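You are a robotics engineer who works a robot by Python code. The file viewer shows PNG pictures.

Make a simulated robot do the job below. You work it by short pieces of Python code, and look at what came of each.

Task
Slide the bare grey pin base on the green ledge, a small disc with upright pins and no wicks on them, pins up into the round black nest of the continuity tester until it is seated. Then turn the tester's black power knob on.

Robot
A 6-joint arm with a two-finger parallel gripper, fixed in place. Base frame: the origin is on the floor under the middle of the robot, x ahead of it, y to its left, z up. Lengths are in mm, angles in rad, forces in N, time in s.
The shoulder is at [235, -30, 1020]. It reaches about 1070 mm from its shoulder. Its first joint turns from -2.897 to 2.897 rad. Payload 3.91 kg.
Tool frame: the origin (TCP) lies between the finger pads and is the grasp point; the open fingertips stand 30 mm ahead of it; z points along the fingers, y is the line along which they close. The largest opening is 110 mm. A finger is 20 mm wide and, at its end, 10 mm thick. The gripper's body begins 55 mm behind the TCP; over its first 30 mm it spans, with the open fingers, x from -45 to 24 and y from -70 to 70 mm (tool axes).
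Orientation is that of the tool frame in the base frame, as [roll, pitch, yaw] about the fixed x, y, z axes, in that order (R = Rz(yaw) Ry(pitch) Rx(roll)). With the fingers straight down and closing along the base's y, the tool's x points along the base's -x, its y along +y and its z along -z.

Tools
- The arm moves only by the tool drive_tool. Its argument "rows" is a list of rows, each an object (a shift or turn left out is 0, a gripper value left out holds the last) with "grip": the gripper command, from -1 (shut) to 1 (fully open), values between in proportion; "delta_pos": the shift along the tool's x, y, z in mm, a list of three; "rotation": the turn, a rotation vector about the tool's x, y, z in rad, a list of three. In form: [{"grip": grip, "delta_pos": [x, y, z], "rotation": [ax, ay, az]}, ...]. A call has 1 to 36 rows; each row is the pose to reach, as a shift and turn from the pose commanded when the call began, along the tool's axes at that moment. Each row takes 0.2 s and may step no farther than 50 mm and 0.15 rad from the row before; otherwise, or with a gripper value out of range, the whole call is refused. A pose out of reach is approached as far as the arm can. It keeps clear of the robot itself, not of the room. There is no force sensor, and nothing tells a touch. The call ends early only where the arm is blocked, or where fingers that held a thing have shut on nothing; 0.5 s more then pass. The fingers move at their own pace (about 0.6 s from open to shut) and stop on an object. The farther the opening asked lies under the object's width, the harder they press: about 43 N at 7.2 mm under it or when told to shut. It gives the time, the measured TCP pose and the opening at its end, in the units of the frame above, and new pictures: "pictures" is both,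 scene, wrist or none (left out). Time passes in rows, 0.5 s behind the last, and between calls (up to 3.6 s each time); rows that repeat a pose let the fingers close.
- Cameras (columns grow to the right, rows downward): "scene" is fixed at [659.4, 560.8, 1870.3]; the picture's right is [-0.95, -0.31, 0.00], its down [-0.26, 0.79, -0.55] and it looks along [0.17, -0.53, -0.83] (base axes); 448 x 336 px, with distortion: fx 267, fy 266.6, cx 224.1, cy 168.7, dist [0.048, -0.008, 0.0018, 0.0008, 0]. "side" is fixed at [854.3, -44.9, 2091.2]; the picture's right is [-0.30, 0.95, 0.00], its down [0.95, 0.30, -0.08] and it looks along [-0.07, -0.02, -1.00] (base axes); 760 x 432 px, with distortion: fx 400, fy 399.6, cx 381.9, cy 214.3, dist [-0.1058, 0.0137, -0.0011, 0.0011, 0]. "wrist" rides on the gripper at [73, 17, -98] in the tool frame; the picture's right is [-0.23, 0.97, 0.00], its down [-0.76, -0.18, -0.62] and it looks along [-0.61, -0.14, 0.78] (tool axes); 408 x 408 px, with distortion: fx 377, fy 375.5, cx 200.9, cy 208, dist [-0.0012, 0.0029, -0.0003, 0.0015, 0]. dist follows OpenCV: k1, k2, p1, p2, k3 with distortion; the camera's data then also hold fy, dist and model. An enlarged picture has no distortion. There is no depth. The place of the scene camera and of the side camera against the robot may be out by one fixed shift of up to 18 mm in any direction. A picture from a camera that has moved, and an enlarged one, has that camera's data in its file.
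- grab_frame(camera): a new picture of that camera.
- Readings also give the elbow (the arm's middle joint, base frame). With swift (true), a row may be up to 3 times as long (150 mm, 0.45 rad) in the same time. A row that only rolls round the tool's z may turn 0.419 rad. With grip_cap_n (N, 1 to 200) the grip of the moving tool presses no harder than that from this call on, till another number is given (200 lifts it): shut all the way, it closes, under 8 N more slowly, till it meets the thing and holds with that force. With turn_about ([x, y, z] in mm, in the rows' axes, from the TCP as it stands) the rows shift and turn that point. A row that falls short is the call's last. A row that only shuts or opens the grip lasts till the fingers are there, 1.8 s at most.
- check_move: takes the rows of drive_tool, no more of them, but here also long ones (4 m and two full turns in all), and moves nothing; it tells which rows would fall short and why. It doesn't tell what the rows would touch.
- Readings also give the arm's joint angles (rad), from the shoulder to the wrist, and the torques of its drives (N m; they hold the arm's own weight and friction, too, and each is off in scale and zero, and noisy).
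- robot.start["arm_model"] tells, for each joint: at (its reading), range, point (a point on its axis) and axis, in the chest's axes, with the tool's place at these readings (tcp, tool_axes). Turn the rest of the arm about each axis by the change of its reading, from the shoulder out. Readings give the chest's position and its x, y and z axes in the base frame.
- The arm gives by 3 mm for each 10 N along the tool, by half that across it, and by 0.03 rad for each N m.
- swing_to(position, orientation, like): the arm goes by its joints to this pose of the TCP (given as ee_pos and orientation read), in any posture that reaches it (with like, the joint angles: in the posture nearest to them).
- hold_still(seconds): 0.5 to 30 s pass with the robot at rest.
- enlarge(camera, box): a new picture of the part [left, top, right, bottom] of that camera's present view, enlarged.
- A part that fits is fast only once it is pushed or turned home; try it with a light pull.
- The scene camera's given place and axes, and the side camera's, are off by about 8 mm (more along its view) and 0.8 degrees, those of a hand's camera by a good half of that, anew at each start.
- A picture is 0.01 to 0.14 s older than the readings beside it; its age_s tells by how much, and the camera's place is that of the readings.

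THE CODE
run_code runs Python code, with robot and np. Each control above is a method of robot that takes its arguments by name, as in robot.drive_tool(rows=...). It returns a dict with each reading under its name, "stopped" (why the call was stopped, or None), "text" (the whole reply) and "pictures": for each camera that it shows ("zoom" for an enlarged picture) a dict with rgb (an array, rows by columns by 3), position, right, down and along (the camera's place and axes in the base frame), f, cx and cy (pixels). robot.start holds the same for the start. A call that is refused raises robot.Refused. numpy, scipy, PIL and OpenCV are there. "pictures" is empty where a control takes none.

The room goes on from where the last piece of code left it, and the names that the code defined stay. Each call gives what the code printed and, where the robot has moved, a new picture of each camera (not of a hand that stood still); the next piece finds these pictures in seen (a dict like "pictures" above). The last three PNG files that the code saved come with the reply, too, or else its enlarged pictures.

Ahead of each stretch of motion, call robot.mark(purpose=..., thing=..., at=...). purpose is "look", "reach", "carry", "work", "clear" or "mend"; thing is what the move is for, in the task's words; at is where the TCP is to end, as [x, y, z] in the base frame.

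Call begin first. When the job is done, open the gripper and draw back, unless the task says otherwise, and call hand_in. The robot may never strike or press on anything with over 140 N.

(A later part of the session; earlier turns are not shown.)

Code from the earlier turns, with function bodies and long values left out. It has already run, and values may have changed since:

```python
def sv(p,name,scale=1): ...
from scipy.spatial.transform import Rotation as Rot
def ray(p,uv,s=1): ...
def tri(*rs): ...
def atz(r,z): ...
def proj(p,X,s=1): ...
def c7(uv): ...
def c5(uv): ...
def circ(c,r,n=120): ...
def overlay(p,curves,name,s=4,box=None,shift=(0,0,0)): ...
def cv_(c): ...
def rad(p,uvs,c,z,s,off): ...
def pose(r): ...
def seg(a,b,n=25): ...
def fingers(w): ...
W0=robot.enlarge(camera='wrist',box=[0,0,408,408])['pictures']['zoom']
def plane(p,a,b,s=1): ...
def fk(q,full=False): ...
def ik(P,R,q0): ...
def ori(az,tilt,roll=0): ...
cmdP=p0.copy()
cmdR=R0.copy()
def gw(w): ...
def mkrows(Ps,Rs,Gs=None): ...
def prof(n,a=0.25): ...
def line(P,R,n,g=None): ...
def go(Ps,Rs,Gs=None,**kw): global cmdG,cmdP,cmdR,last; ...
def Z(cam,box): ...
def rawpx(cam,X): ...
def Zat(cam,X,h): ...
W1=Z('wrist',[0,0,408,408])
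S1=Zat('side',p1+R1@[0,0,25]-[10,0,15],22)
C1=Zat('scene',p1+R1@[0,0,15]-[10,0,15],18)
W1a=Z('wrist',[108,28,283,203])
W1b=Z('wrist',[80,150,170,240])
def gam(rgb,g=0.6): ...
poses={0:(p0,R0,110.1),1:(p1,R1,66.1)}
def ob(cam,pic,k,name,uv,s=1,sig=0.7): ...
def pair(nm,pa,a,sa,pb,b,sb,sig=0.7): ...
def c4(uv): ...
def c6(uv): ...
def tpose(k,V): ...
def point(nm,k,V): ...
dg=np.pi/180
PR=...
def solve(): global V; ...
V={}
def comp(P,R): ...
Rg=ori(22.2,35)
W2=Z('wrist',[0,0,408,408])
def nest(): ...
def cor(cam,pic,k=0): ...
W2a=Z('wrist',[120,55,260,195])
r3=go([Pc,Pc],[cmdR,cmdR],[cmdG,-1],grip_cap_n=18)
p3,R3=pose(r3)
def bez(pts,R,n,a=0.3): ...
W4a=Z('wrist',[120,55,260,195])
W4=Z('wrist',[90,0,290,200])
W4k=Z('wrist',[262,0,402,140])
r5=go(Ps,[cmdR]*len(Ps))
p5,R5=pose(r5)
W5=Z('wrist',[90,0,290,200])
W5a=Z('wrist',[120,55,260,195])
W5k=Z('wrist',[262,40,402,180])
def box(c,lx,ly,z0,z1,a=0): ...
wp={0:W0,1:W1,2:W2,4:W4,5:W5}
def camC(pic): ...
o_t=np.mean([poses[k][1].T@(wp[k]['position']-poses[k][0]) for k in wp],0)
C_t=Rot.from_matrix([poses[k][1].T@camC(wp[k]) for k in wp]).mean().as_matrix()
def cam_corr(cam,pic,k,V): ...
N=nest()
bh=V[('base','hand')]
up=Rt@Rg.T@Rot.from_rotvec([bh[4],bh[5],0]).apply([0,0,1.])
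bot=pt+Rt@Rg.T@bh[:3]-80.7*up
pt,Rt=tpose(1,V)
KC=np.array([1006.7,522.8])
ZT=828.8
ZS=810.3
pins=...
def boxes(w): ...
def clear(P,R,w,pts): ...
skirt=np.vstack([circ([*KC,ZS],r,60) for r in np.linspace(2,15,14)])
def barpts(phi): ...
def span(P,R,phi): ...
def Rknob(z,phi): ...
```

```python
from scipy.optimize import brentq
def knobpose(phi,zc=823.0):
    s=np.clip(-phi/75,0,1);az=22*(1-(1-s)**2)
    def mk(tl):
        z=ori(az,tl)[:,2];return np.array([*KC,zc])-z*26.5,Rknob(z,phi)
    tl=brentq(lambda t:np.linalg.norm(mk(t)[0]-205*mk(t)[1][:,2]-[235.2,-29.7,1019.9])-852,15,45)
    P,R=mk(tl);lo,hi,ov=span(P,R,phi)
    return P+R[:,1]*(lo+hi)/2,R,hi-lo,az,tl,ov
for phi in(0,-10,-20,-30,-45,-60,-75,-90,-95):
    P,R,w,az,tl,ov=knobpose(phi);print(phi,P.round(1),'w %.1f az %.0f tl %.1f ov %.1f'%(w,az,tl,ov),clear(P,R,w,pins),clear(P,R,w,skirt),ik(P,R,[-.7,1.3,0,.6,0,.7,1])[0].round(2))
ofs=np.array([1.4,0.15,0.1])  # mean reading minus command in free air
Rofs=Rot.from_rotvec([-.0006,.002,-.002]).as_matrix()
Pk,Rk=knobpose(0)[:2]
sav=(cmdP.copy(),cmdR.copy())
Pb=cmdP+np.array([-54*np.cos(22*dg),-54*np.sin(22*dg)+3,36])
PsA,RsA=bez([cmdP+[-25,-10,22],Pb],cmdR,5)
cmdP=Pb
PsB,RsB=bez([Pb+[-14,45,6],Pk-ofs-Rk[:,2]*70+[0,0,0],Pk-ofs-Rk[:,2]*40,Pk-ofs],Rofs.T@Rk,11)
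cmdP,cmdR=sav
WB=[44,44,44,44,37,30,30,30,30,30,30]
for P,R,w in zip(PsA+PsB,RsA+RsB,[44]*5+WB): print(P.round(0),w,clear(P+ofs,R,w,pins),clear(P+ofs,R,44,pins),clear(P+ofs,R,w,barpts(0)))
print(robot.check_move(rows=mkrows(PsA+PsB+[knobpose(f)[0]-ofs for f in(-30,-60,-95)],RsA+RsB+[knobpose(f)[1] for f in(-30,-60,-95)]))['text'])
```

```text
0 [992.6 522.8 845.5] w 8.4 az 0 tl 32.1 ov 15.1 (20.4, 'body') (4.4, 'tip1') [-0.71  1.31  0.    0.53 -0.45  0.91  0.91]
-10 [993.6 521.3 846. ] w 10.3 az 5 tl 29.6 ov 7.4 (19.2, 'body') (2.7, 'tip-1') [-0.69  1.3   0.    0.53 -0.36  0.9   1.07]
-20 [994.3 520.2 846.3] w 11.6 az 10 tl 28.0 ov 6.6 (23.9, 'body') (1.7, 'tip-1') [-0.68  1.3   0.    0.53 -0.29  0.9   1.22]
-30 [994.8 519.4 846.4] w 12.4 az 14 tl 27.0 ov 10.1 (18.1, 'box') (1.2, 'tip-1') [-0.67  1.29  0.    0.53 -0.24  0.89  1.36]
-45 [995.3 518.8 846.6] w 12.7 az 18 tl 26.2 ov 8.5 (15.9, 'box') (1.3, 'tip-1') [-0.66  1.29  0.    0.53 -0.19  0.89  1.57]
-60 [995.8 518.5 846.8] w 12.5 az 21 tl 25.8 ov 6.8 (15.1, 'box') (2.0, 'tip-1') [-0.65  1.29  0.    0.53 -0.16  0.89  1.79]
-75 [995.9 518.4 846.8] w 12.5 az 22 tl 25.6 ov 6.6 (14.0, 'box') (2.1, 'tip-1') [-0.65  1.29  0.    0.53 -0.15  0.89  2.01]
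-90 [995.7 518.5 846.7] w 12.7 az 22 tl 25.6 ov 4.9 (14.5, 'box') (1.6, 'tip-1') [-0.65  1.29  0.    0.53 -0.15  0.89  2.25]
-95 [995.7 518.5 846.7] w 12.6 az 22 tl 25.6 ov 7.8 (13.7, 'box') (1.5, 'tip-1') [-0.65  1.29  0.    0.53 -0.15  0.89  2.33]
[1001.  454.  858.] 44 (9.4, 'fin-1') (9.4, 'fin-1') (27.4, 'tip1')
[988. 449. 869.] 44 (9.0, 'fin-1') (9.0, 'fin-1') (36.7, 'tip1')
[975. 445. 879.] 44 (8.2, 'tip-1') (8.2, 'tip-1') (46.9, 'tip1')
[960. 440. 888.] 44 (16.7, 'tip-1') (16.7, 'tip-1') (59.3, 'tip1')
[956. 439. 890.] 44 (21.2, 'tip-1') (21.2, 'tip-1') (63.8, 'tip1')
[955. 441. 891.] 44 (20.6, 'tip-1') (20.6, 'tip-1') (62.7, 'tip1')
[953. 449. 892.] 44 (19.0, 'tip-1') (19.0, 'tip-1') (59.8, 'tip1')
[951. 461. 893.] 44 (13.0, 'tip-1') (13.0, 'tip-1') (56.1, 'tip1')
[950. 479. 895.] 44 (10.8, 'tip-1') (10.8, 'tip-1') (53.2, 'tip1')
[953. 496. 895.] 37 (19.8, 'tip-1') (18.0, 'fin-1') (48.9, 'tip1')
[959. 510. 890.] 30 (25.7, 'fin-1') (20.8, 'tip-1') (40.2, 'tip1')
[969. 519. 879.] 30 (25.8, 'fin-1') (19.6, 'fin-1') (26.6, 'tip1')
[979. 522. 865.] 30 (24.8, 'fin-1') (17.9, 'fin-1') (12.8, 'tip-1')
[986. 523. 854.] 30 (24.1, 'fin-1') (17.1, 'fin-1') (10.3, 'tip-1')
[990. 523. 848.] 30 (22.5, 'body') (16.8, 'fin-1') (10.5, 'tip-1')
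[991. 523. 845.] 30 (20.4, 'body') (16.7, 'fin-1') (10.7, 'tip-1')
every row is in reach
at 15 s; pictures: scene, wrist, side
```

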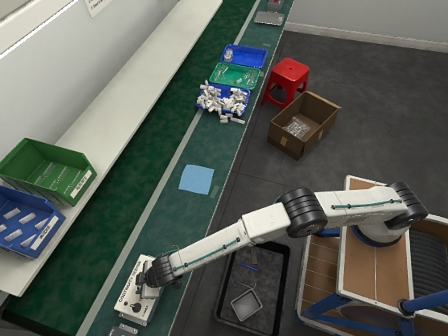

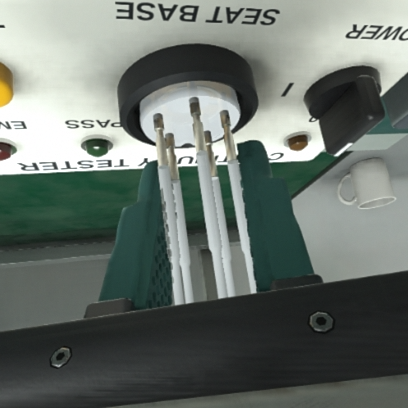

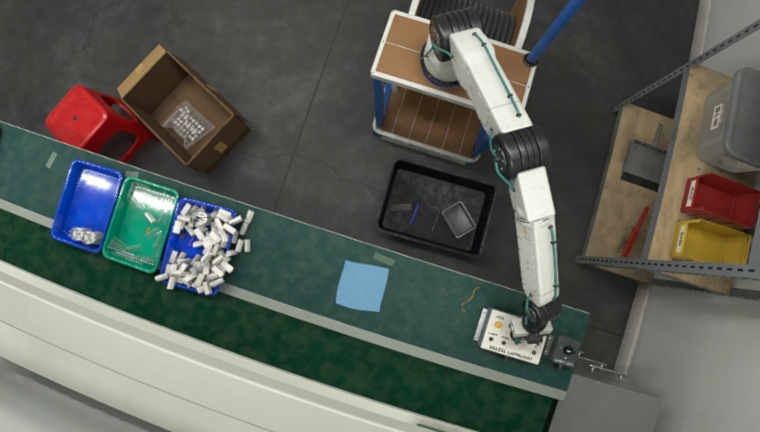

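```python
robot.mark(purpose='clear',thing='bare grey pin base',at=(Pb+ofs).tolist())
r6=go([cmdP.copy()]+PsA,[cmdR]+RsA,[gw(44)]*6)
p6,R6=pose(r6);poses[6]=(p6,R6,44)
W6=Z('wrist',[60,30,340,310]);S6=Zat('side',[1001,480,810],20)
overlay(cor('wrist',W6,6),[pins[::3],circ(N+[0,0,9.5],19.2)],'a.png',3);sv(S6,'b.png',2)
```

```text
clock: 16.6
ee_pos: [958.2, 438.1, 891.3]
orientation: [-3.141, 0.615, -2.75]
width: 44.3
joint angles: [-0.604, 0.894, 0.0, 1.251, -0.314, 0.408, 0.464]
joint torques: [0.3, -38.98, -0.52, -10.92, -0.12, -0.5, 0.04]
elbow: [531.0, 176.8, 1257.5]
joints allow a turn about the tool's z of: [2.443, -3.491]
chest position: [235.3, 0.5, 1019.8]
chest axes: [[1.0, 0.0, -0.0001], [0.0, 1.0, -0.0001], [0.0001, 0.0001, 1.0]]
stopped None err [ 2.62 -0.51  0.88] [-0.0002  0.0007 -0.0003]
at 17 s; pictures: scene, wrist, side, a.png, b.png
```

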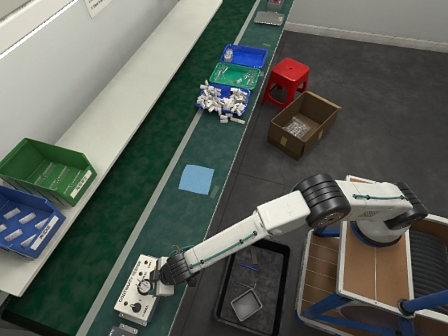

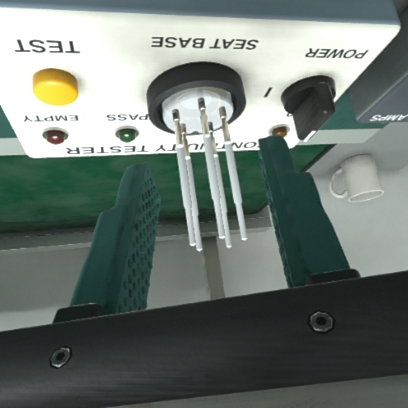

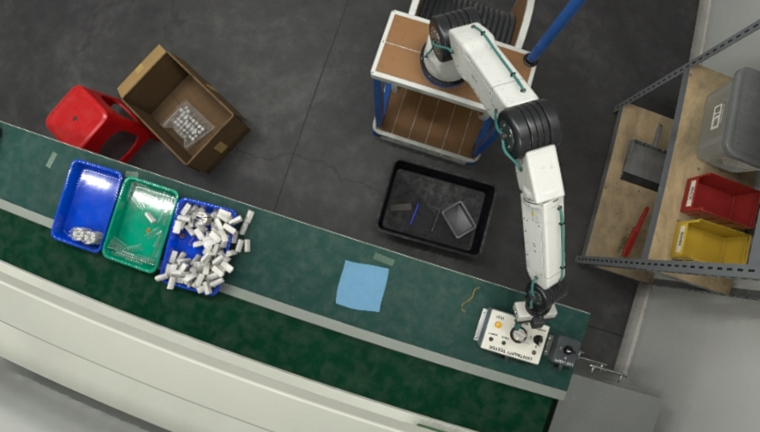

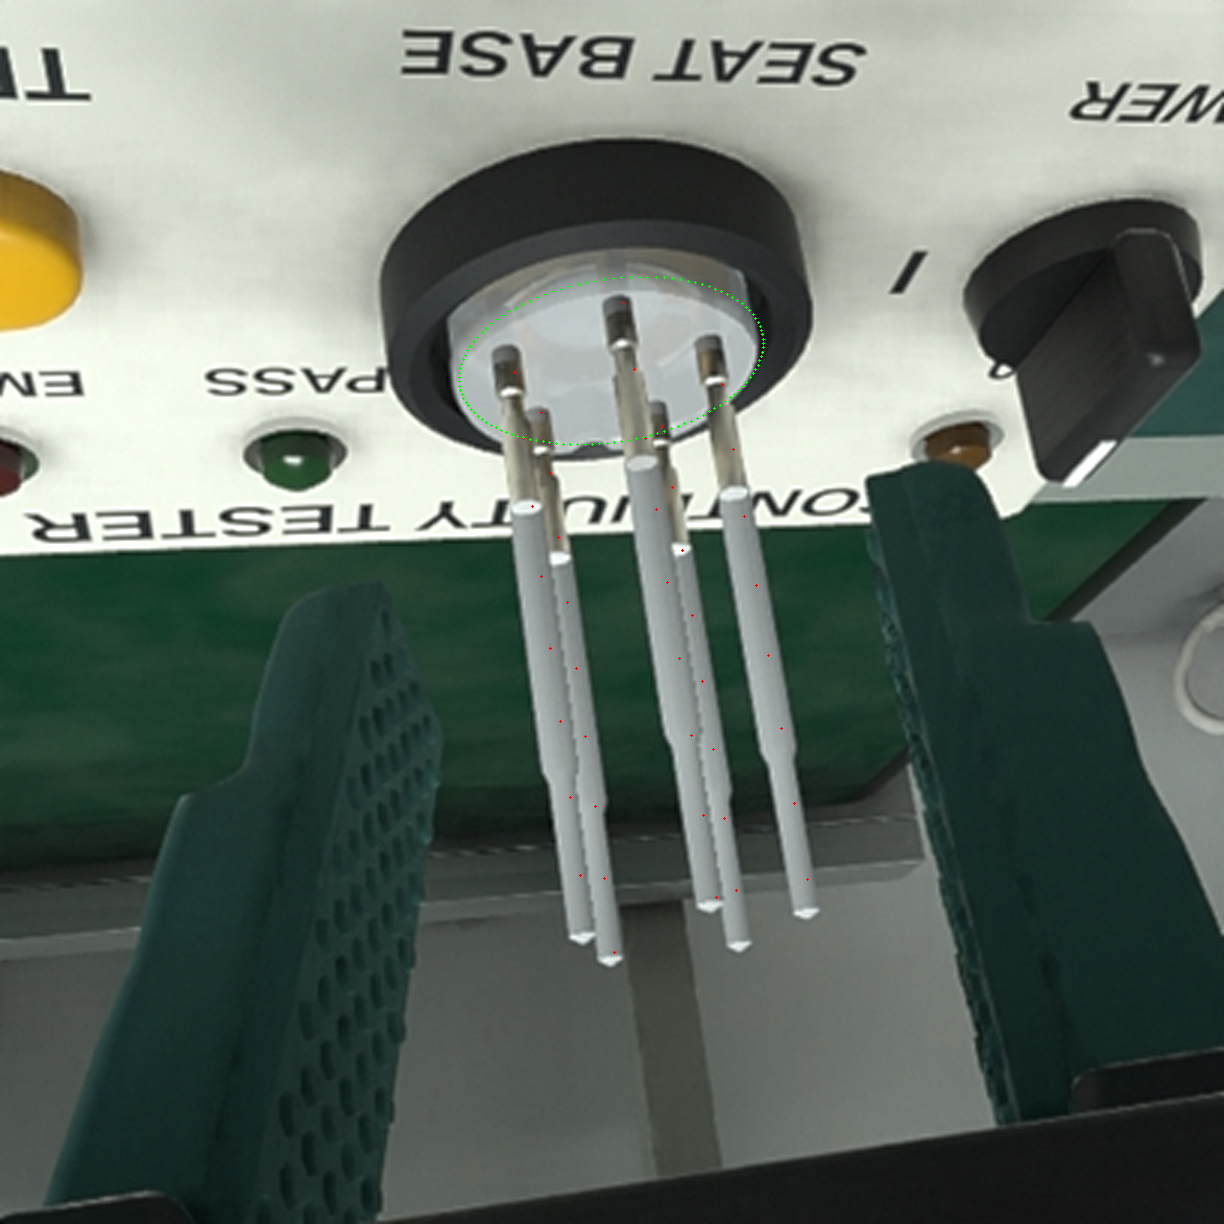

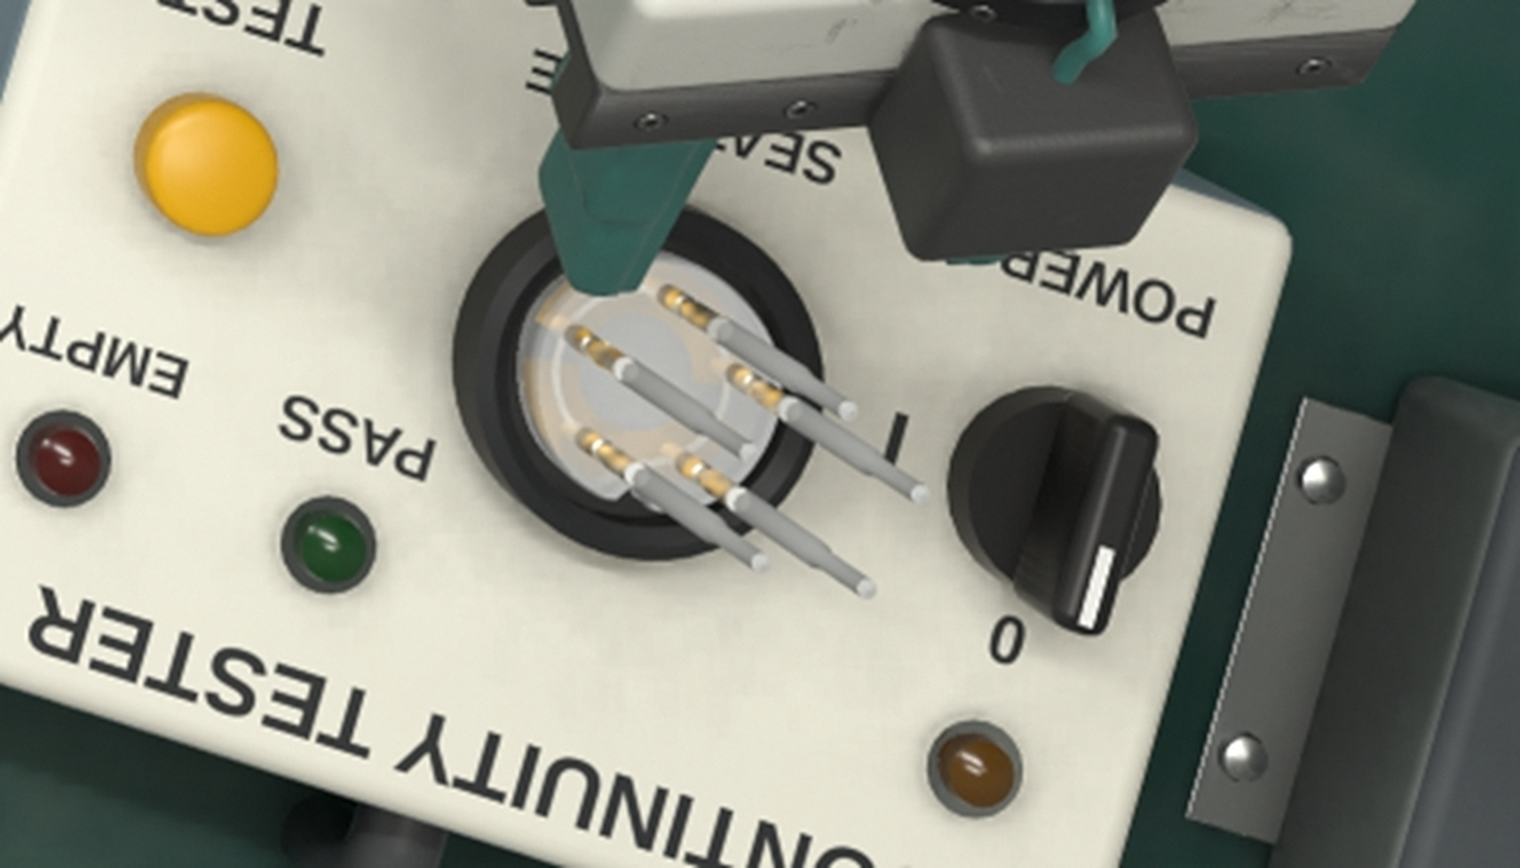

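```python
ofs=np.array([1.8,0.0,0.3]);Rofs=Rot.from_rotvec([-.0004,.0015,-.0015]).as_matrix()
PsB,RsB=bez([cmdP+[-17,45,7],Pk-ofs-Rk[:,2]*72,Pk-ofs-Rk[:,2]*40,Pk-ofs],Rofs.T@Rk,11)
robot.mark(purpose='reach',thing="tester's black power knob",at=Pk.tolist())
r7=go(PsB,RsB,[gw(w) for w in WB])
p7,R7=pose(r7);poses[7]=(p7,R7,30)
W7=Z('wrist',[110,70,310,270]);S7=Zat('side',[1000,535,830],26);C7=Zat('scene',[990,515,820],24)
km=[box(KC,16,4.2,ZS,ZT,.3),circ([*KC,804],15.5),circ([*KC,ZS],14.8)]
overlay(cor('wrist',dict(W7,rgb=gam(W7['rgb'])),7),km,'a.png',3);sv(S7,'b.png',2);sv(C7,'c.png',3)
```

```text
clock: 19.3
ee_pos: [992.6, 523.3, 846.0]
orientation: [-3.14, 0.565, -3.138]
width: 29.3
joint angles: [-0.707, 1.304, 0.0, 0.536, -0.457, 0.906, 0.916]
joint torques: [0.16, -45.66, -0.89, -11.33, -0.52, -0.43, 0.02]
elbow: [557.8, 245.2, 1093.6]
joints allow a turn about the tool's z of: [2.094, -3.84]
chest position: [235.3, 0.5, 1019.8]
chest axes: [[1.0, 0.0, -0.0001], [0.0, 1.0, -0.0001], [0.0001, 0.0001, 1.0]]
stopped None err [1.77 0.5  0.84] [-0.0017 -0.0037  0.0012]
at 19 s; pictures: scene, wrist, side, a.png, b.png, c.png
```

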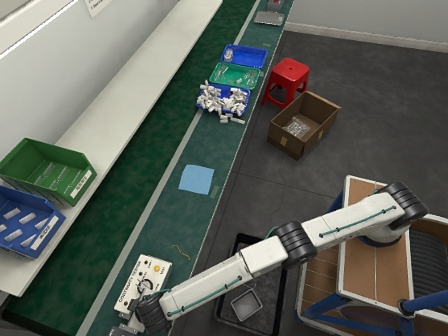

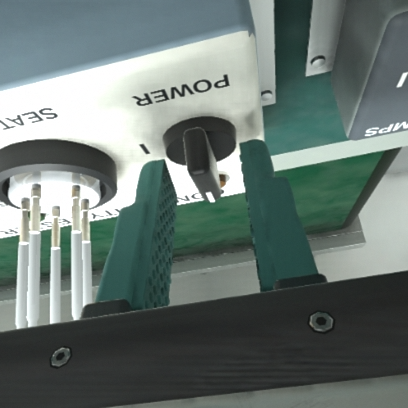

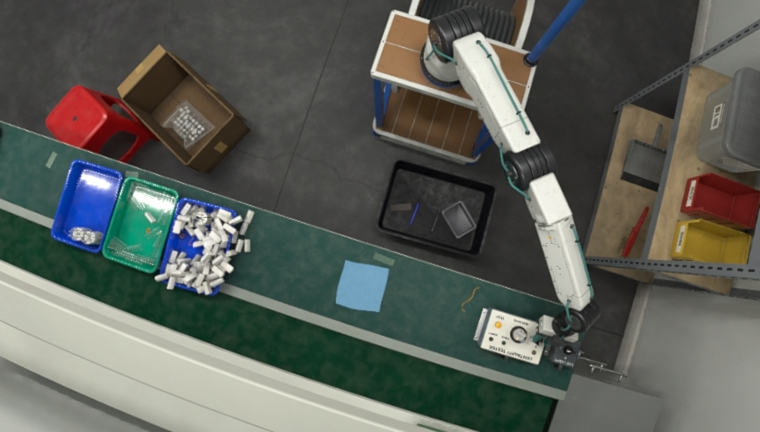

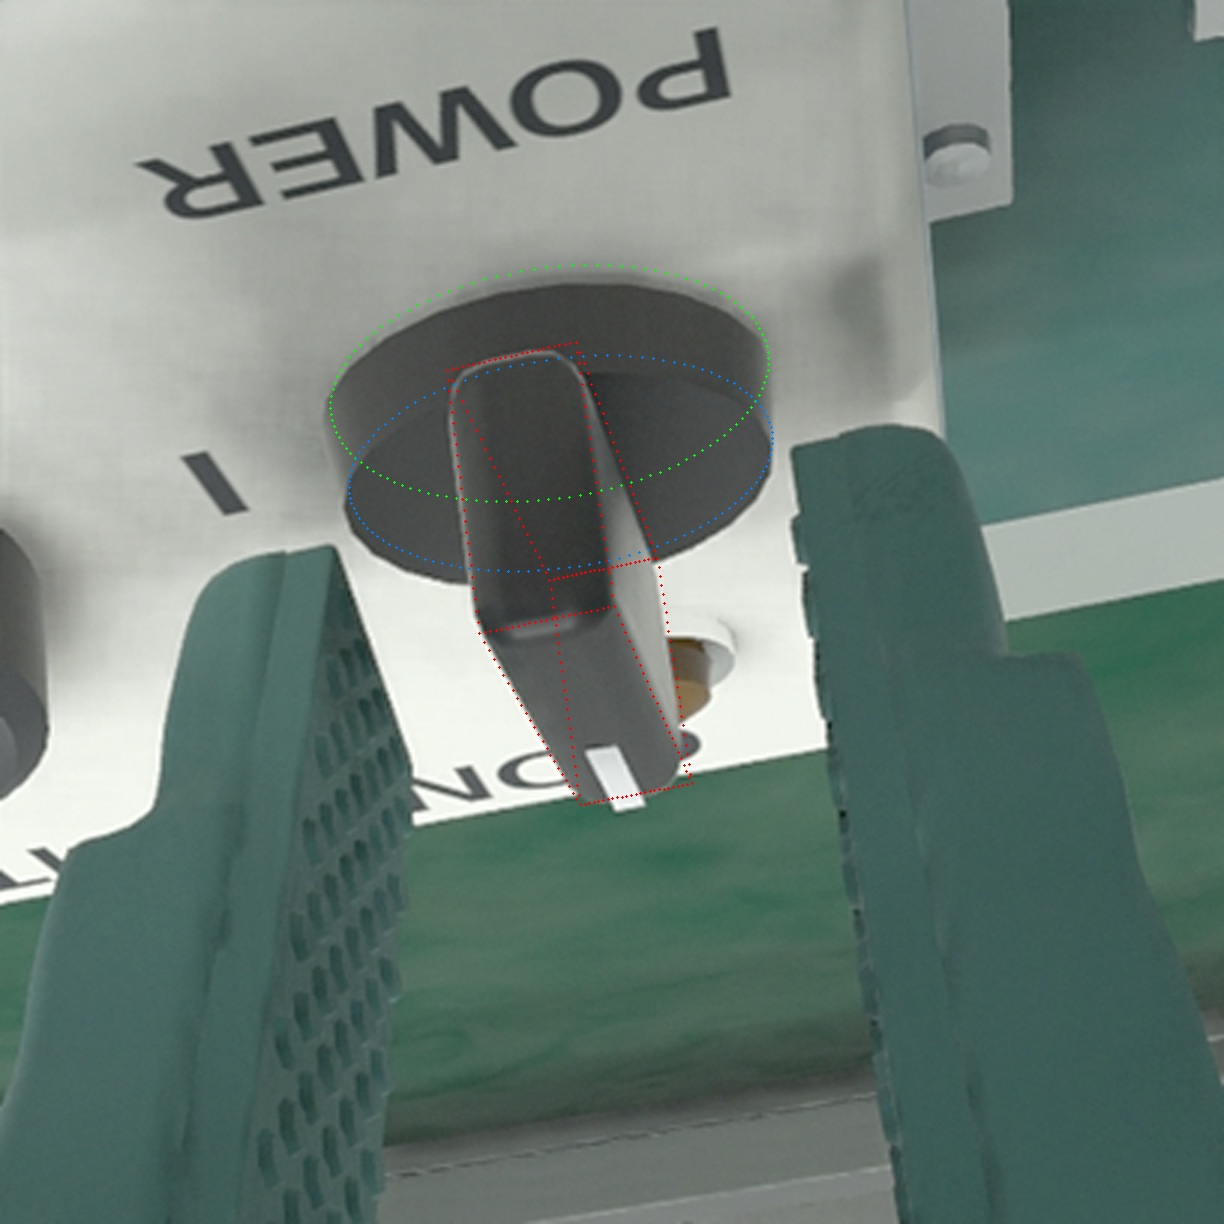

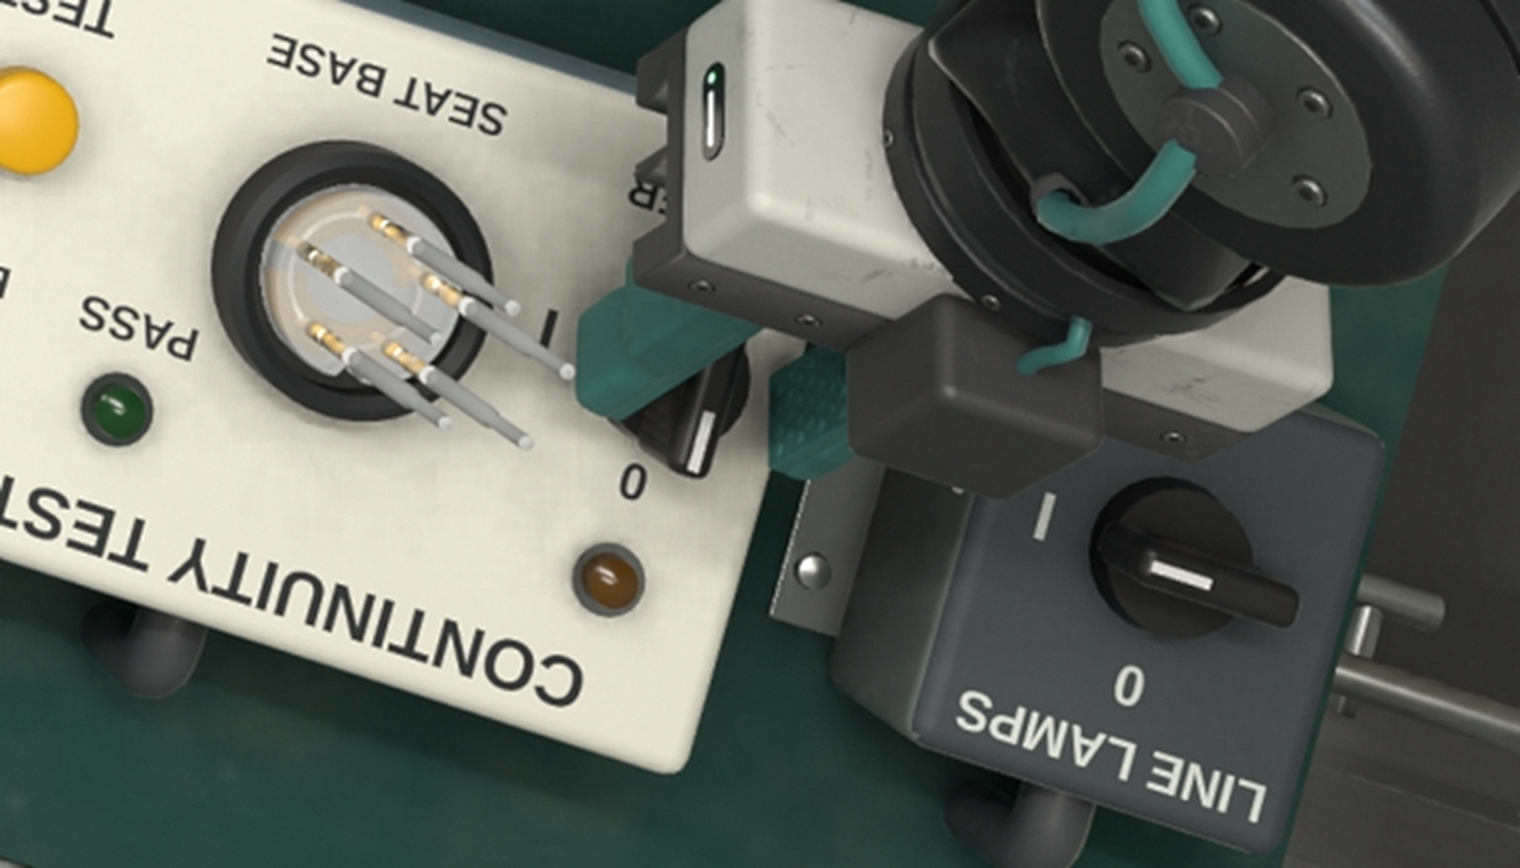

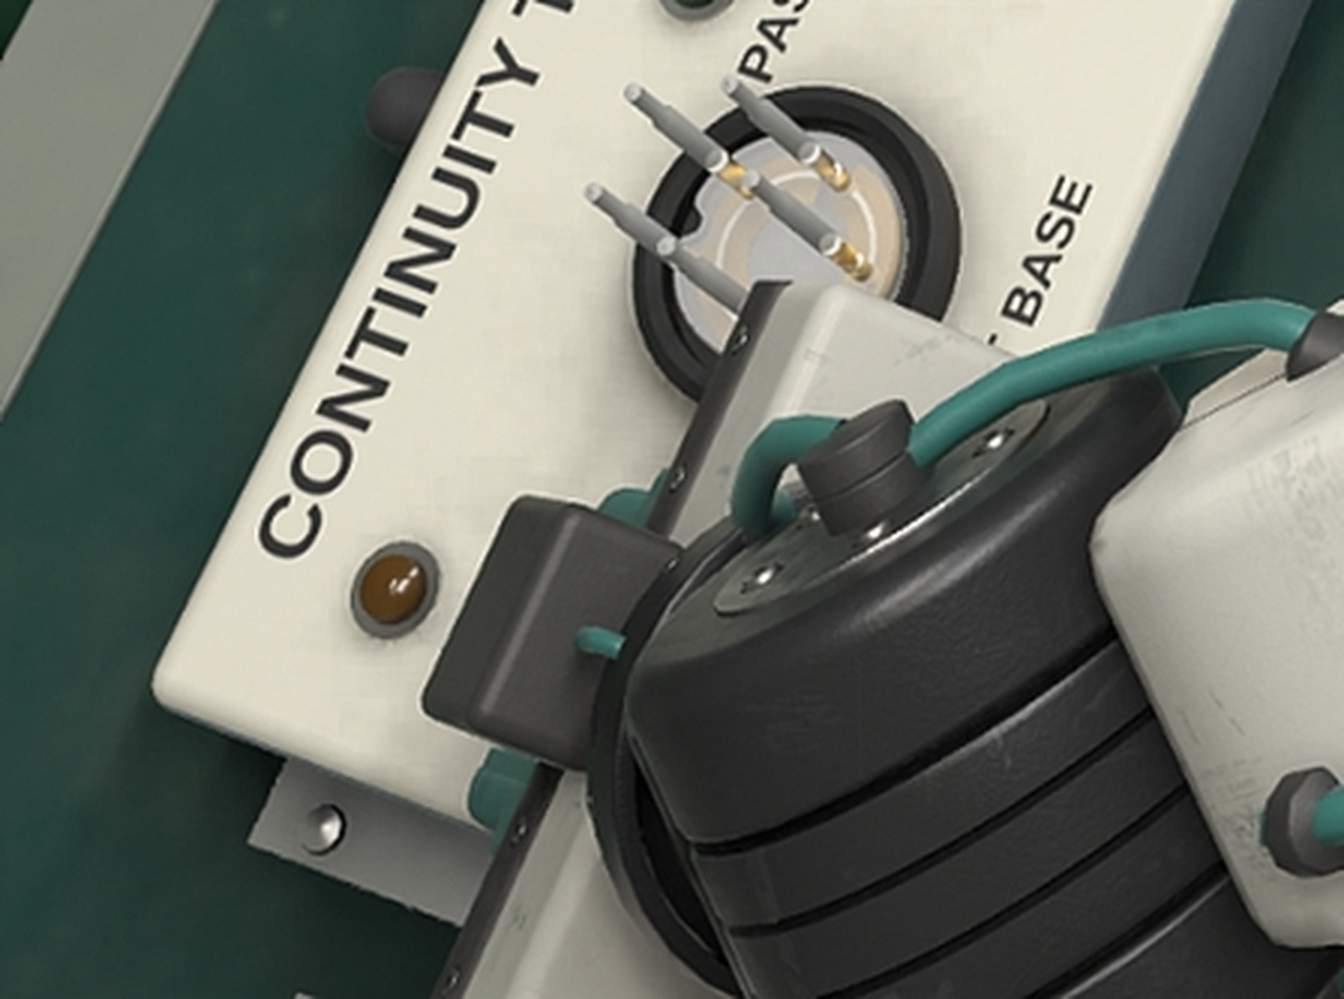

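```python
ofs=np.array([1.8,0.3,0.3]);Rofs=Rot.from_rotvec([-.001,-.001,0]).as_matrix()
ph=-92*prof(16,0.2)
kp=[knobpose(f,823.2) for f in ph]
Ps=[cmdP.copy()]+[k[0]-ofs for k in kp];Rs=[cmdR]+[Rofs.T@k[1] for k in kp]
print(np.round([Rot.from_matrix(a.T@b_).magnitude() for a,b_ in zip(Rs,Rs[1:])],3))
robot.mark(purpose='work',thing="tester's black power knob",at=kp[-1][0].tolist())
r8=go(Ps,Rs,[-1]*len(Ps),grip_cap_n=14)
p8,R8=pose(r8);poses[8]=(p8,R8,r8['width'])
W8=Z('wrist',[110,70,310,270]);S8=Zat('side',[1010,505,830],26);C8=Zat('scene',[1000,505,810],24)
km=[box(KC,16,4.2,ZS+1,ZT,-89.7),circ([*KC,ZS+1.2],14.8)]
overlay(cor('wrist',dict(W8,rgb=gam(W8['rgb'])),8),km,'a.png',3);sv(S8,'b.png',2);sv(C8,'c.png',3)
```

```text
[0.03  0.082 0.128 0.151 0.14  0.131 0.124 0.119 0.116 0.114 0.113 0.113 0.114 0.09  0.054 0.018]
clock: 24.9
ee_pos: [995.8, 517.7, 847.4]
orientation: [2.724, -0.158, 1.601]
width: 13.2
joint angles: [-0.649, 1.29, 0.0, 0.532, -0.148, 0.895, 2.29]
joint torques: [-0.43, -42.25, -0.82, -9.8, 0.08, -0.24, 0.2]
elbow: [572.9, 227.2, 1101.4]
joints allow a turn about the tool's z of: [0.698, -5.236]
chest position: [235.3, 0.5, 1019.8]
chest axes: [[1.0, 0.0001, 0.0], [-0.0001, 1.0, -0.0001], [0.0, 0.0001, 1.0]]
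stopped None err [ 2.   -0.52  0.81] [-0.0049  0.0002 -0.0063]
at 25 s; pictures: scene, wrist, side, a.png, b.png, c.png
```

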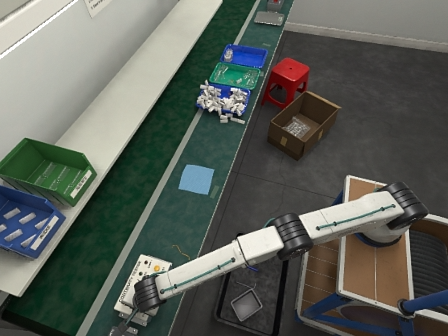

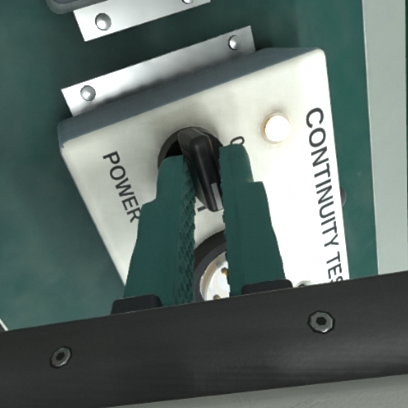

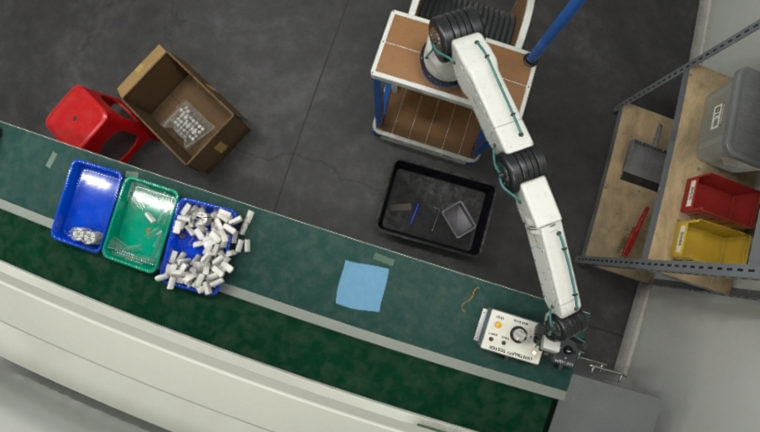

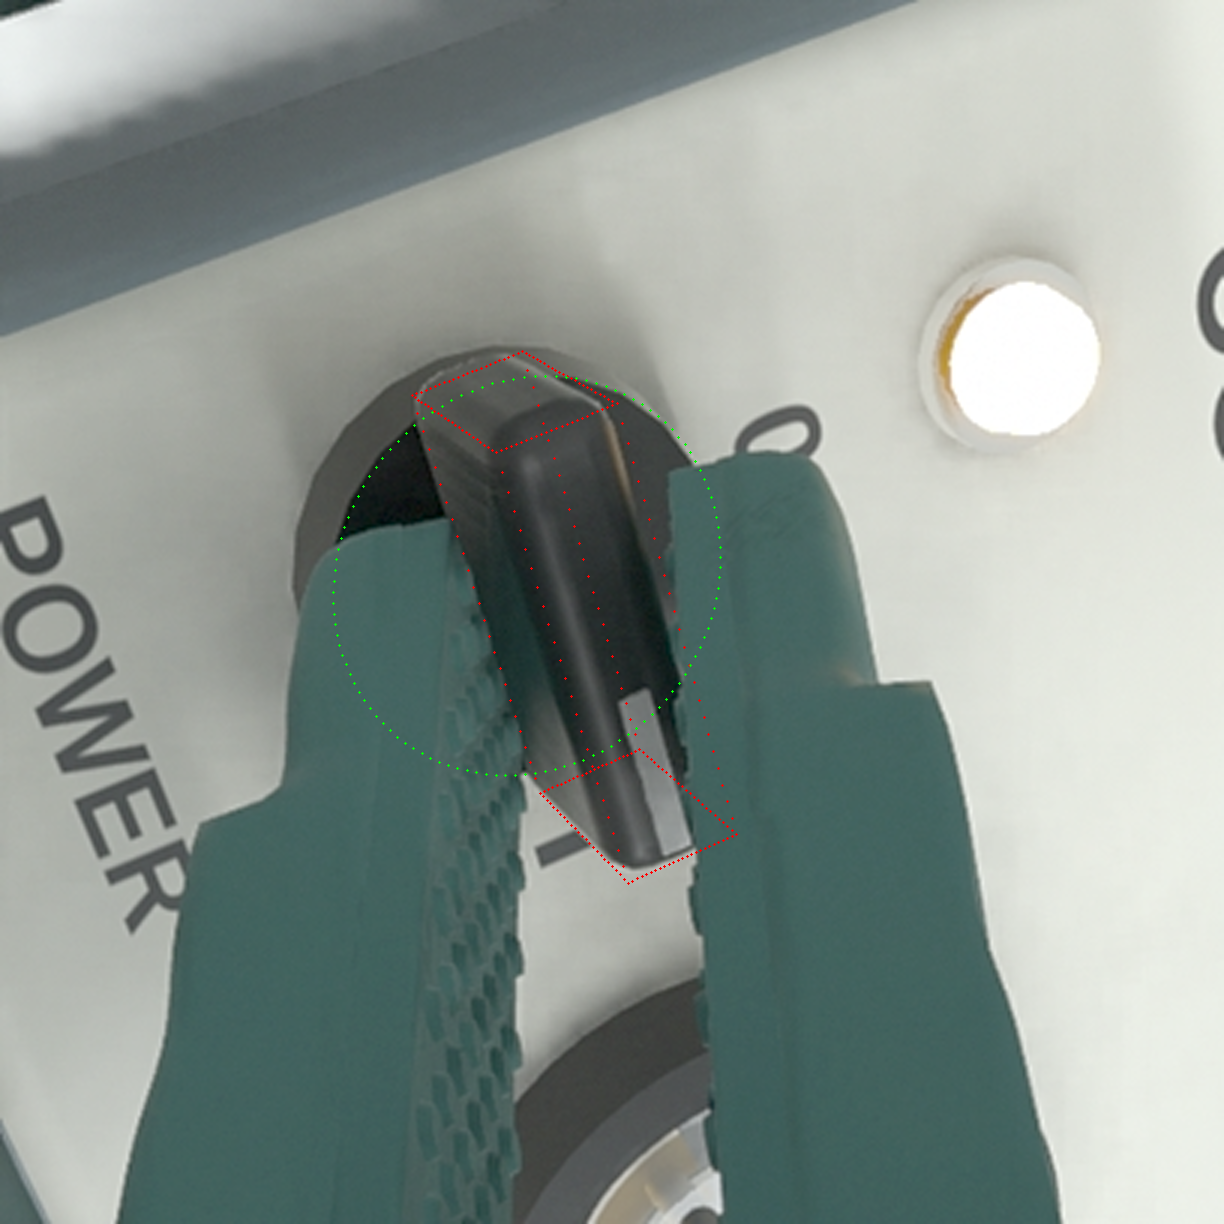

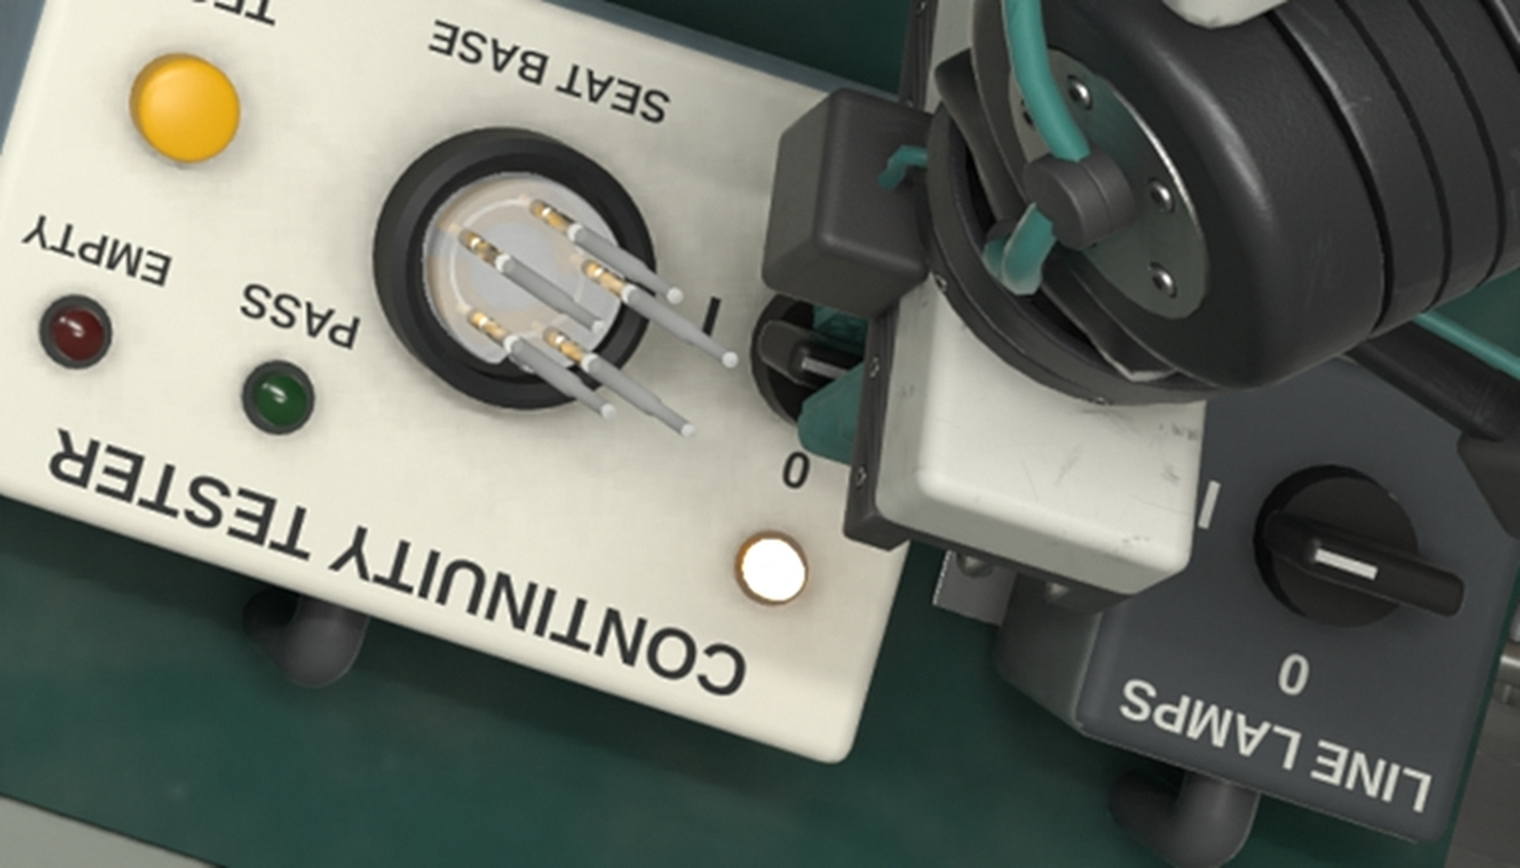

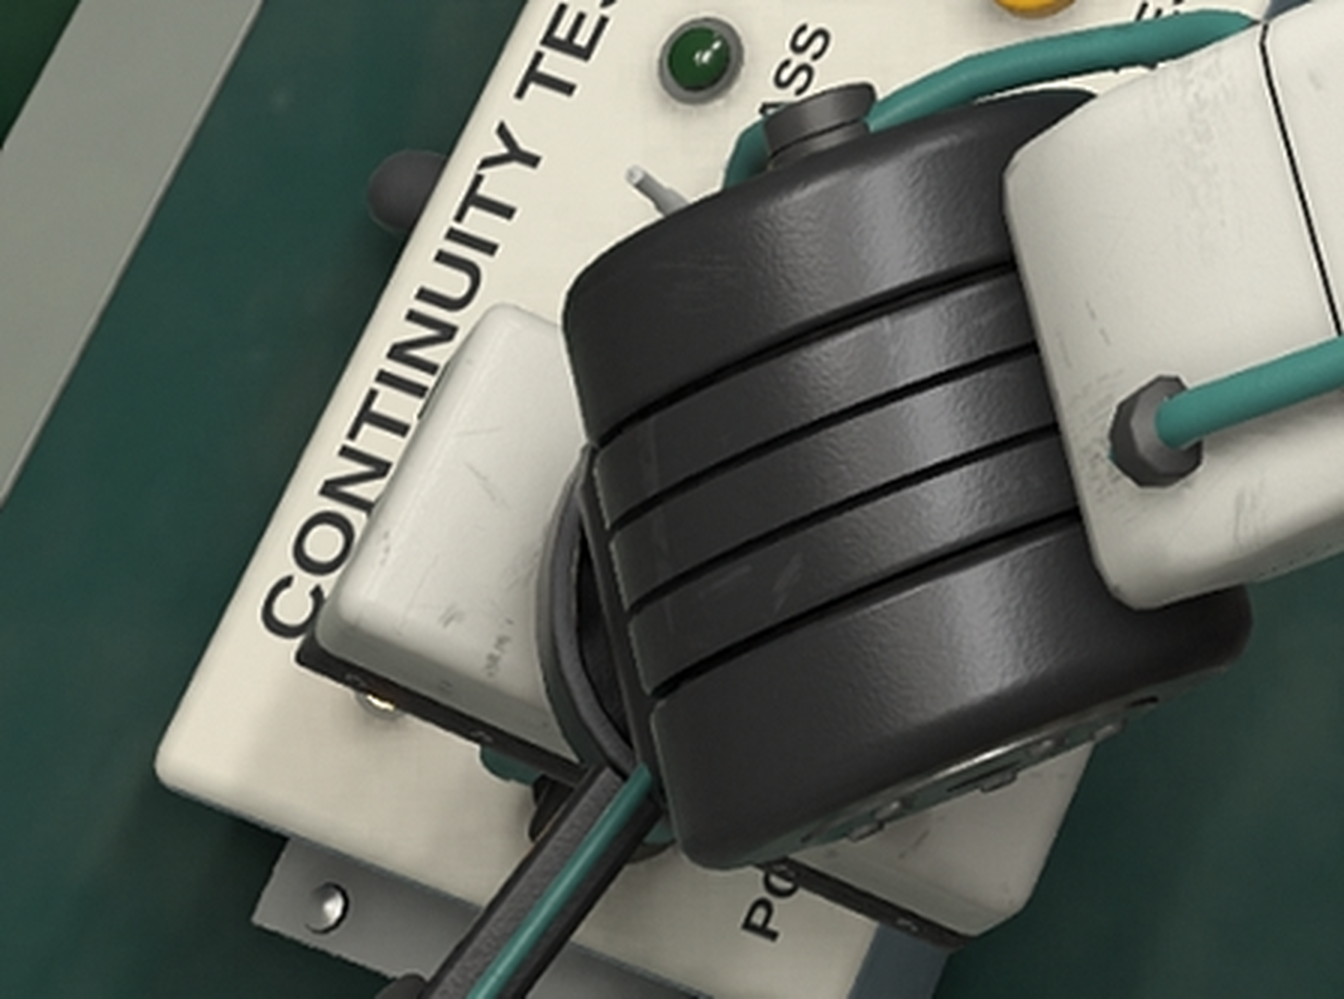

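```python
Pe=cmdP+np.array([-110,-15,160])
Ps,Rs=bez([cmdP+[-18,0,55],Pe],cmdR,8)
ws=[20,20,20,45,80,110,110,110]
cl=[(clear(P+ofs,R,w,pins),clear(P+ofs,R,w,barpts(-90))) for P,R,w in zip(Ps,Rs,ws)]
print(cl)
assert min(c[0][0] for c in cl)>10 and min(c[1][0] for c in cl)>2
robot.mark(purpose='clear',thing="tester's black power knob",at=(Pe+ofs).tolist())
r9=go([cmdP.copy()]+Ps,[cmdR]+Rs,[gw(20)]+[gw(w) for w in ws])
p9,R9=pose(r9)
S9=Zat('side',[1010,495,810],26);C9=Zat('scene',[1010,480,800],26)
s=cor('side',S9)
overlay(s,[pins[::25],box(KC,16,4.2,ZT,ZT,-89.7)],'a.png',2);sv(C9,'b.png',3);sv(Z('side',[320,230,640,430]),'c.png',1.5)
```

```text
[((19.9, 'box'), (3.8, 'tip1')), ((35.9, 'fin1'), (19.6, 'tip-1')), ((39.9, 'fin1'), (52.2, 'tip1')), ((49.3, 'tip1'), (86.5, 'tip1')), ((72.0, 'tip1'), (121.0, 'tip1')), ((100.7, 'tip1'), (154.7, 'tip1')), ((119.7, 'tip1'), (174.2, 'tip1')), ((126.1, 'tip1'), (180.8, 'tip1'))]
clock: 27.9
ee_pos: [884.6, 501.3, 1007.0]
orientation: [2.726, -0.163, 1.605]
width: 109.7
joint angles: [-0.721, 0.794, 0.0, 1.105, -0.194, 0.829, 2.395]
joint torques: [0.24, -37.92, -0.87, -11.69, -0.13, -0.43, -0.03]
elbow: [486.5, 193.1, 1293.0]
joints allow a turn about the tool's z of: [0.524, -5.411]
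chest position: [235.3, 0.5, 1019.8]
chest axes: [[1.0, 0.0, -0.0001], [0.0, 1.0, -0.0001], [0.0001, 0.0001, 1.0]]
stopped None err [ 0.8  -1.92  0.41] [ 0.      0.0024 -0.002 ]
at 28 s; pictures: scene, wrist, side, a.png, b.png, c.png
```

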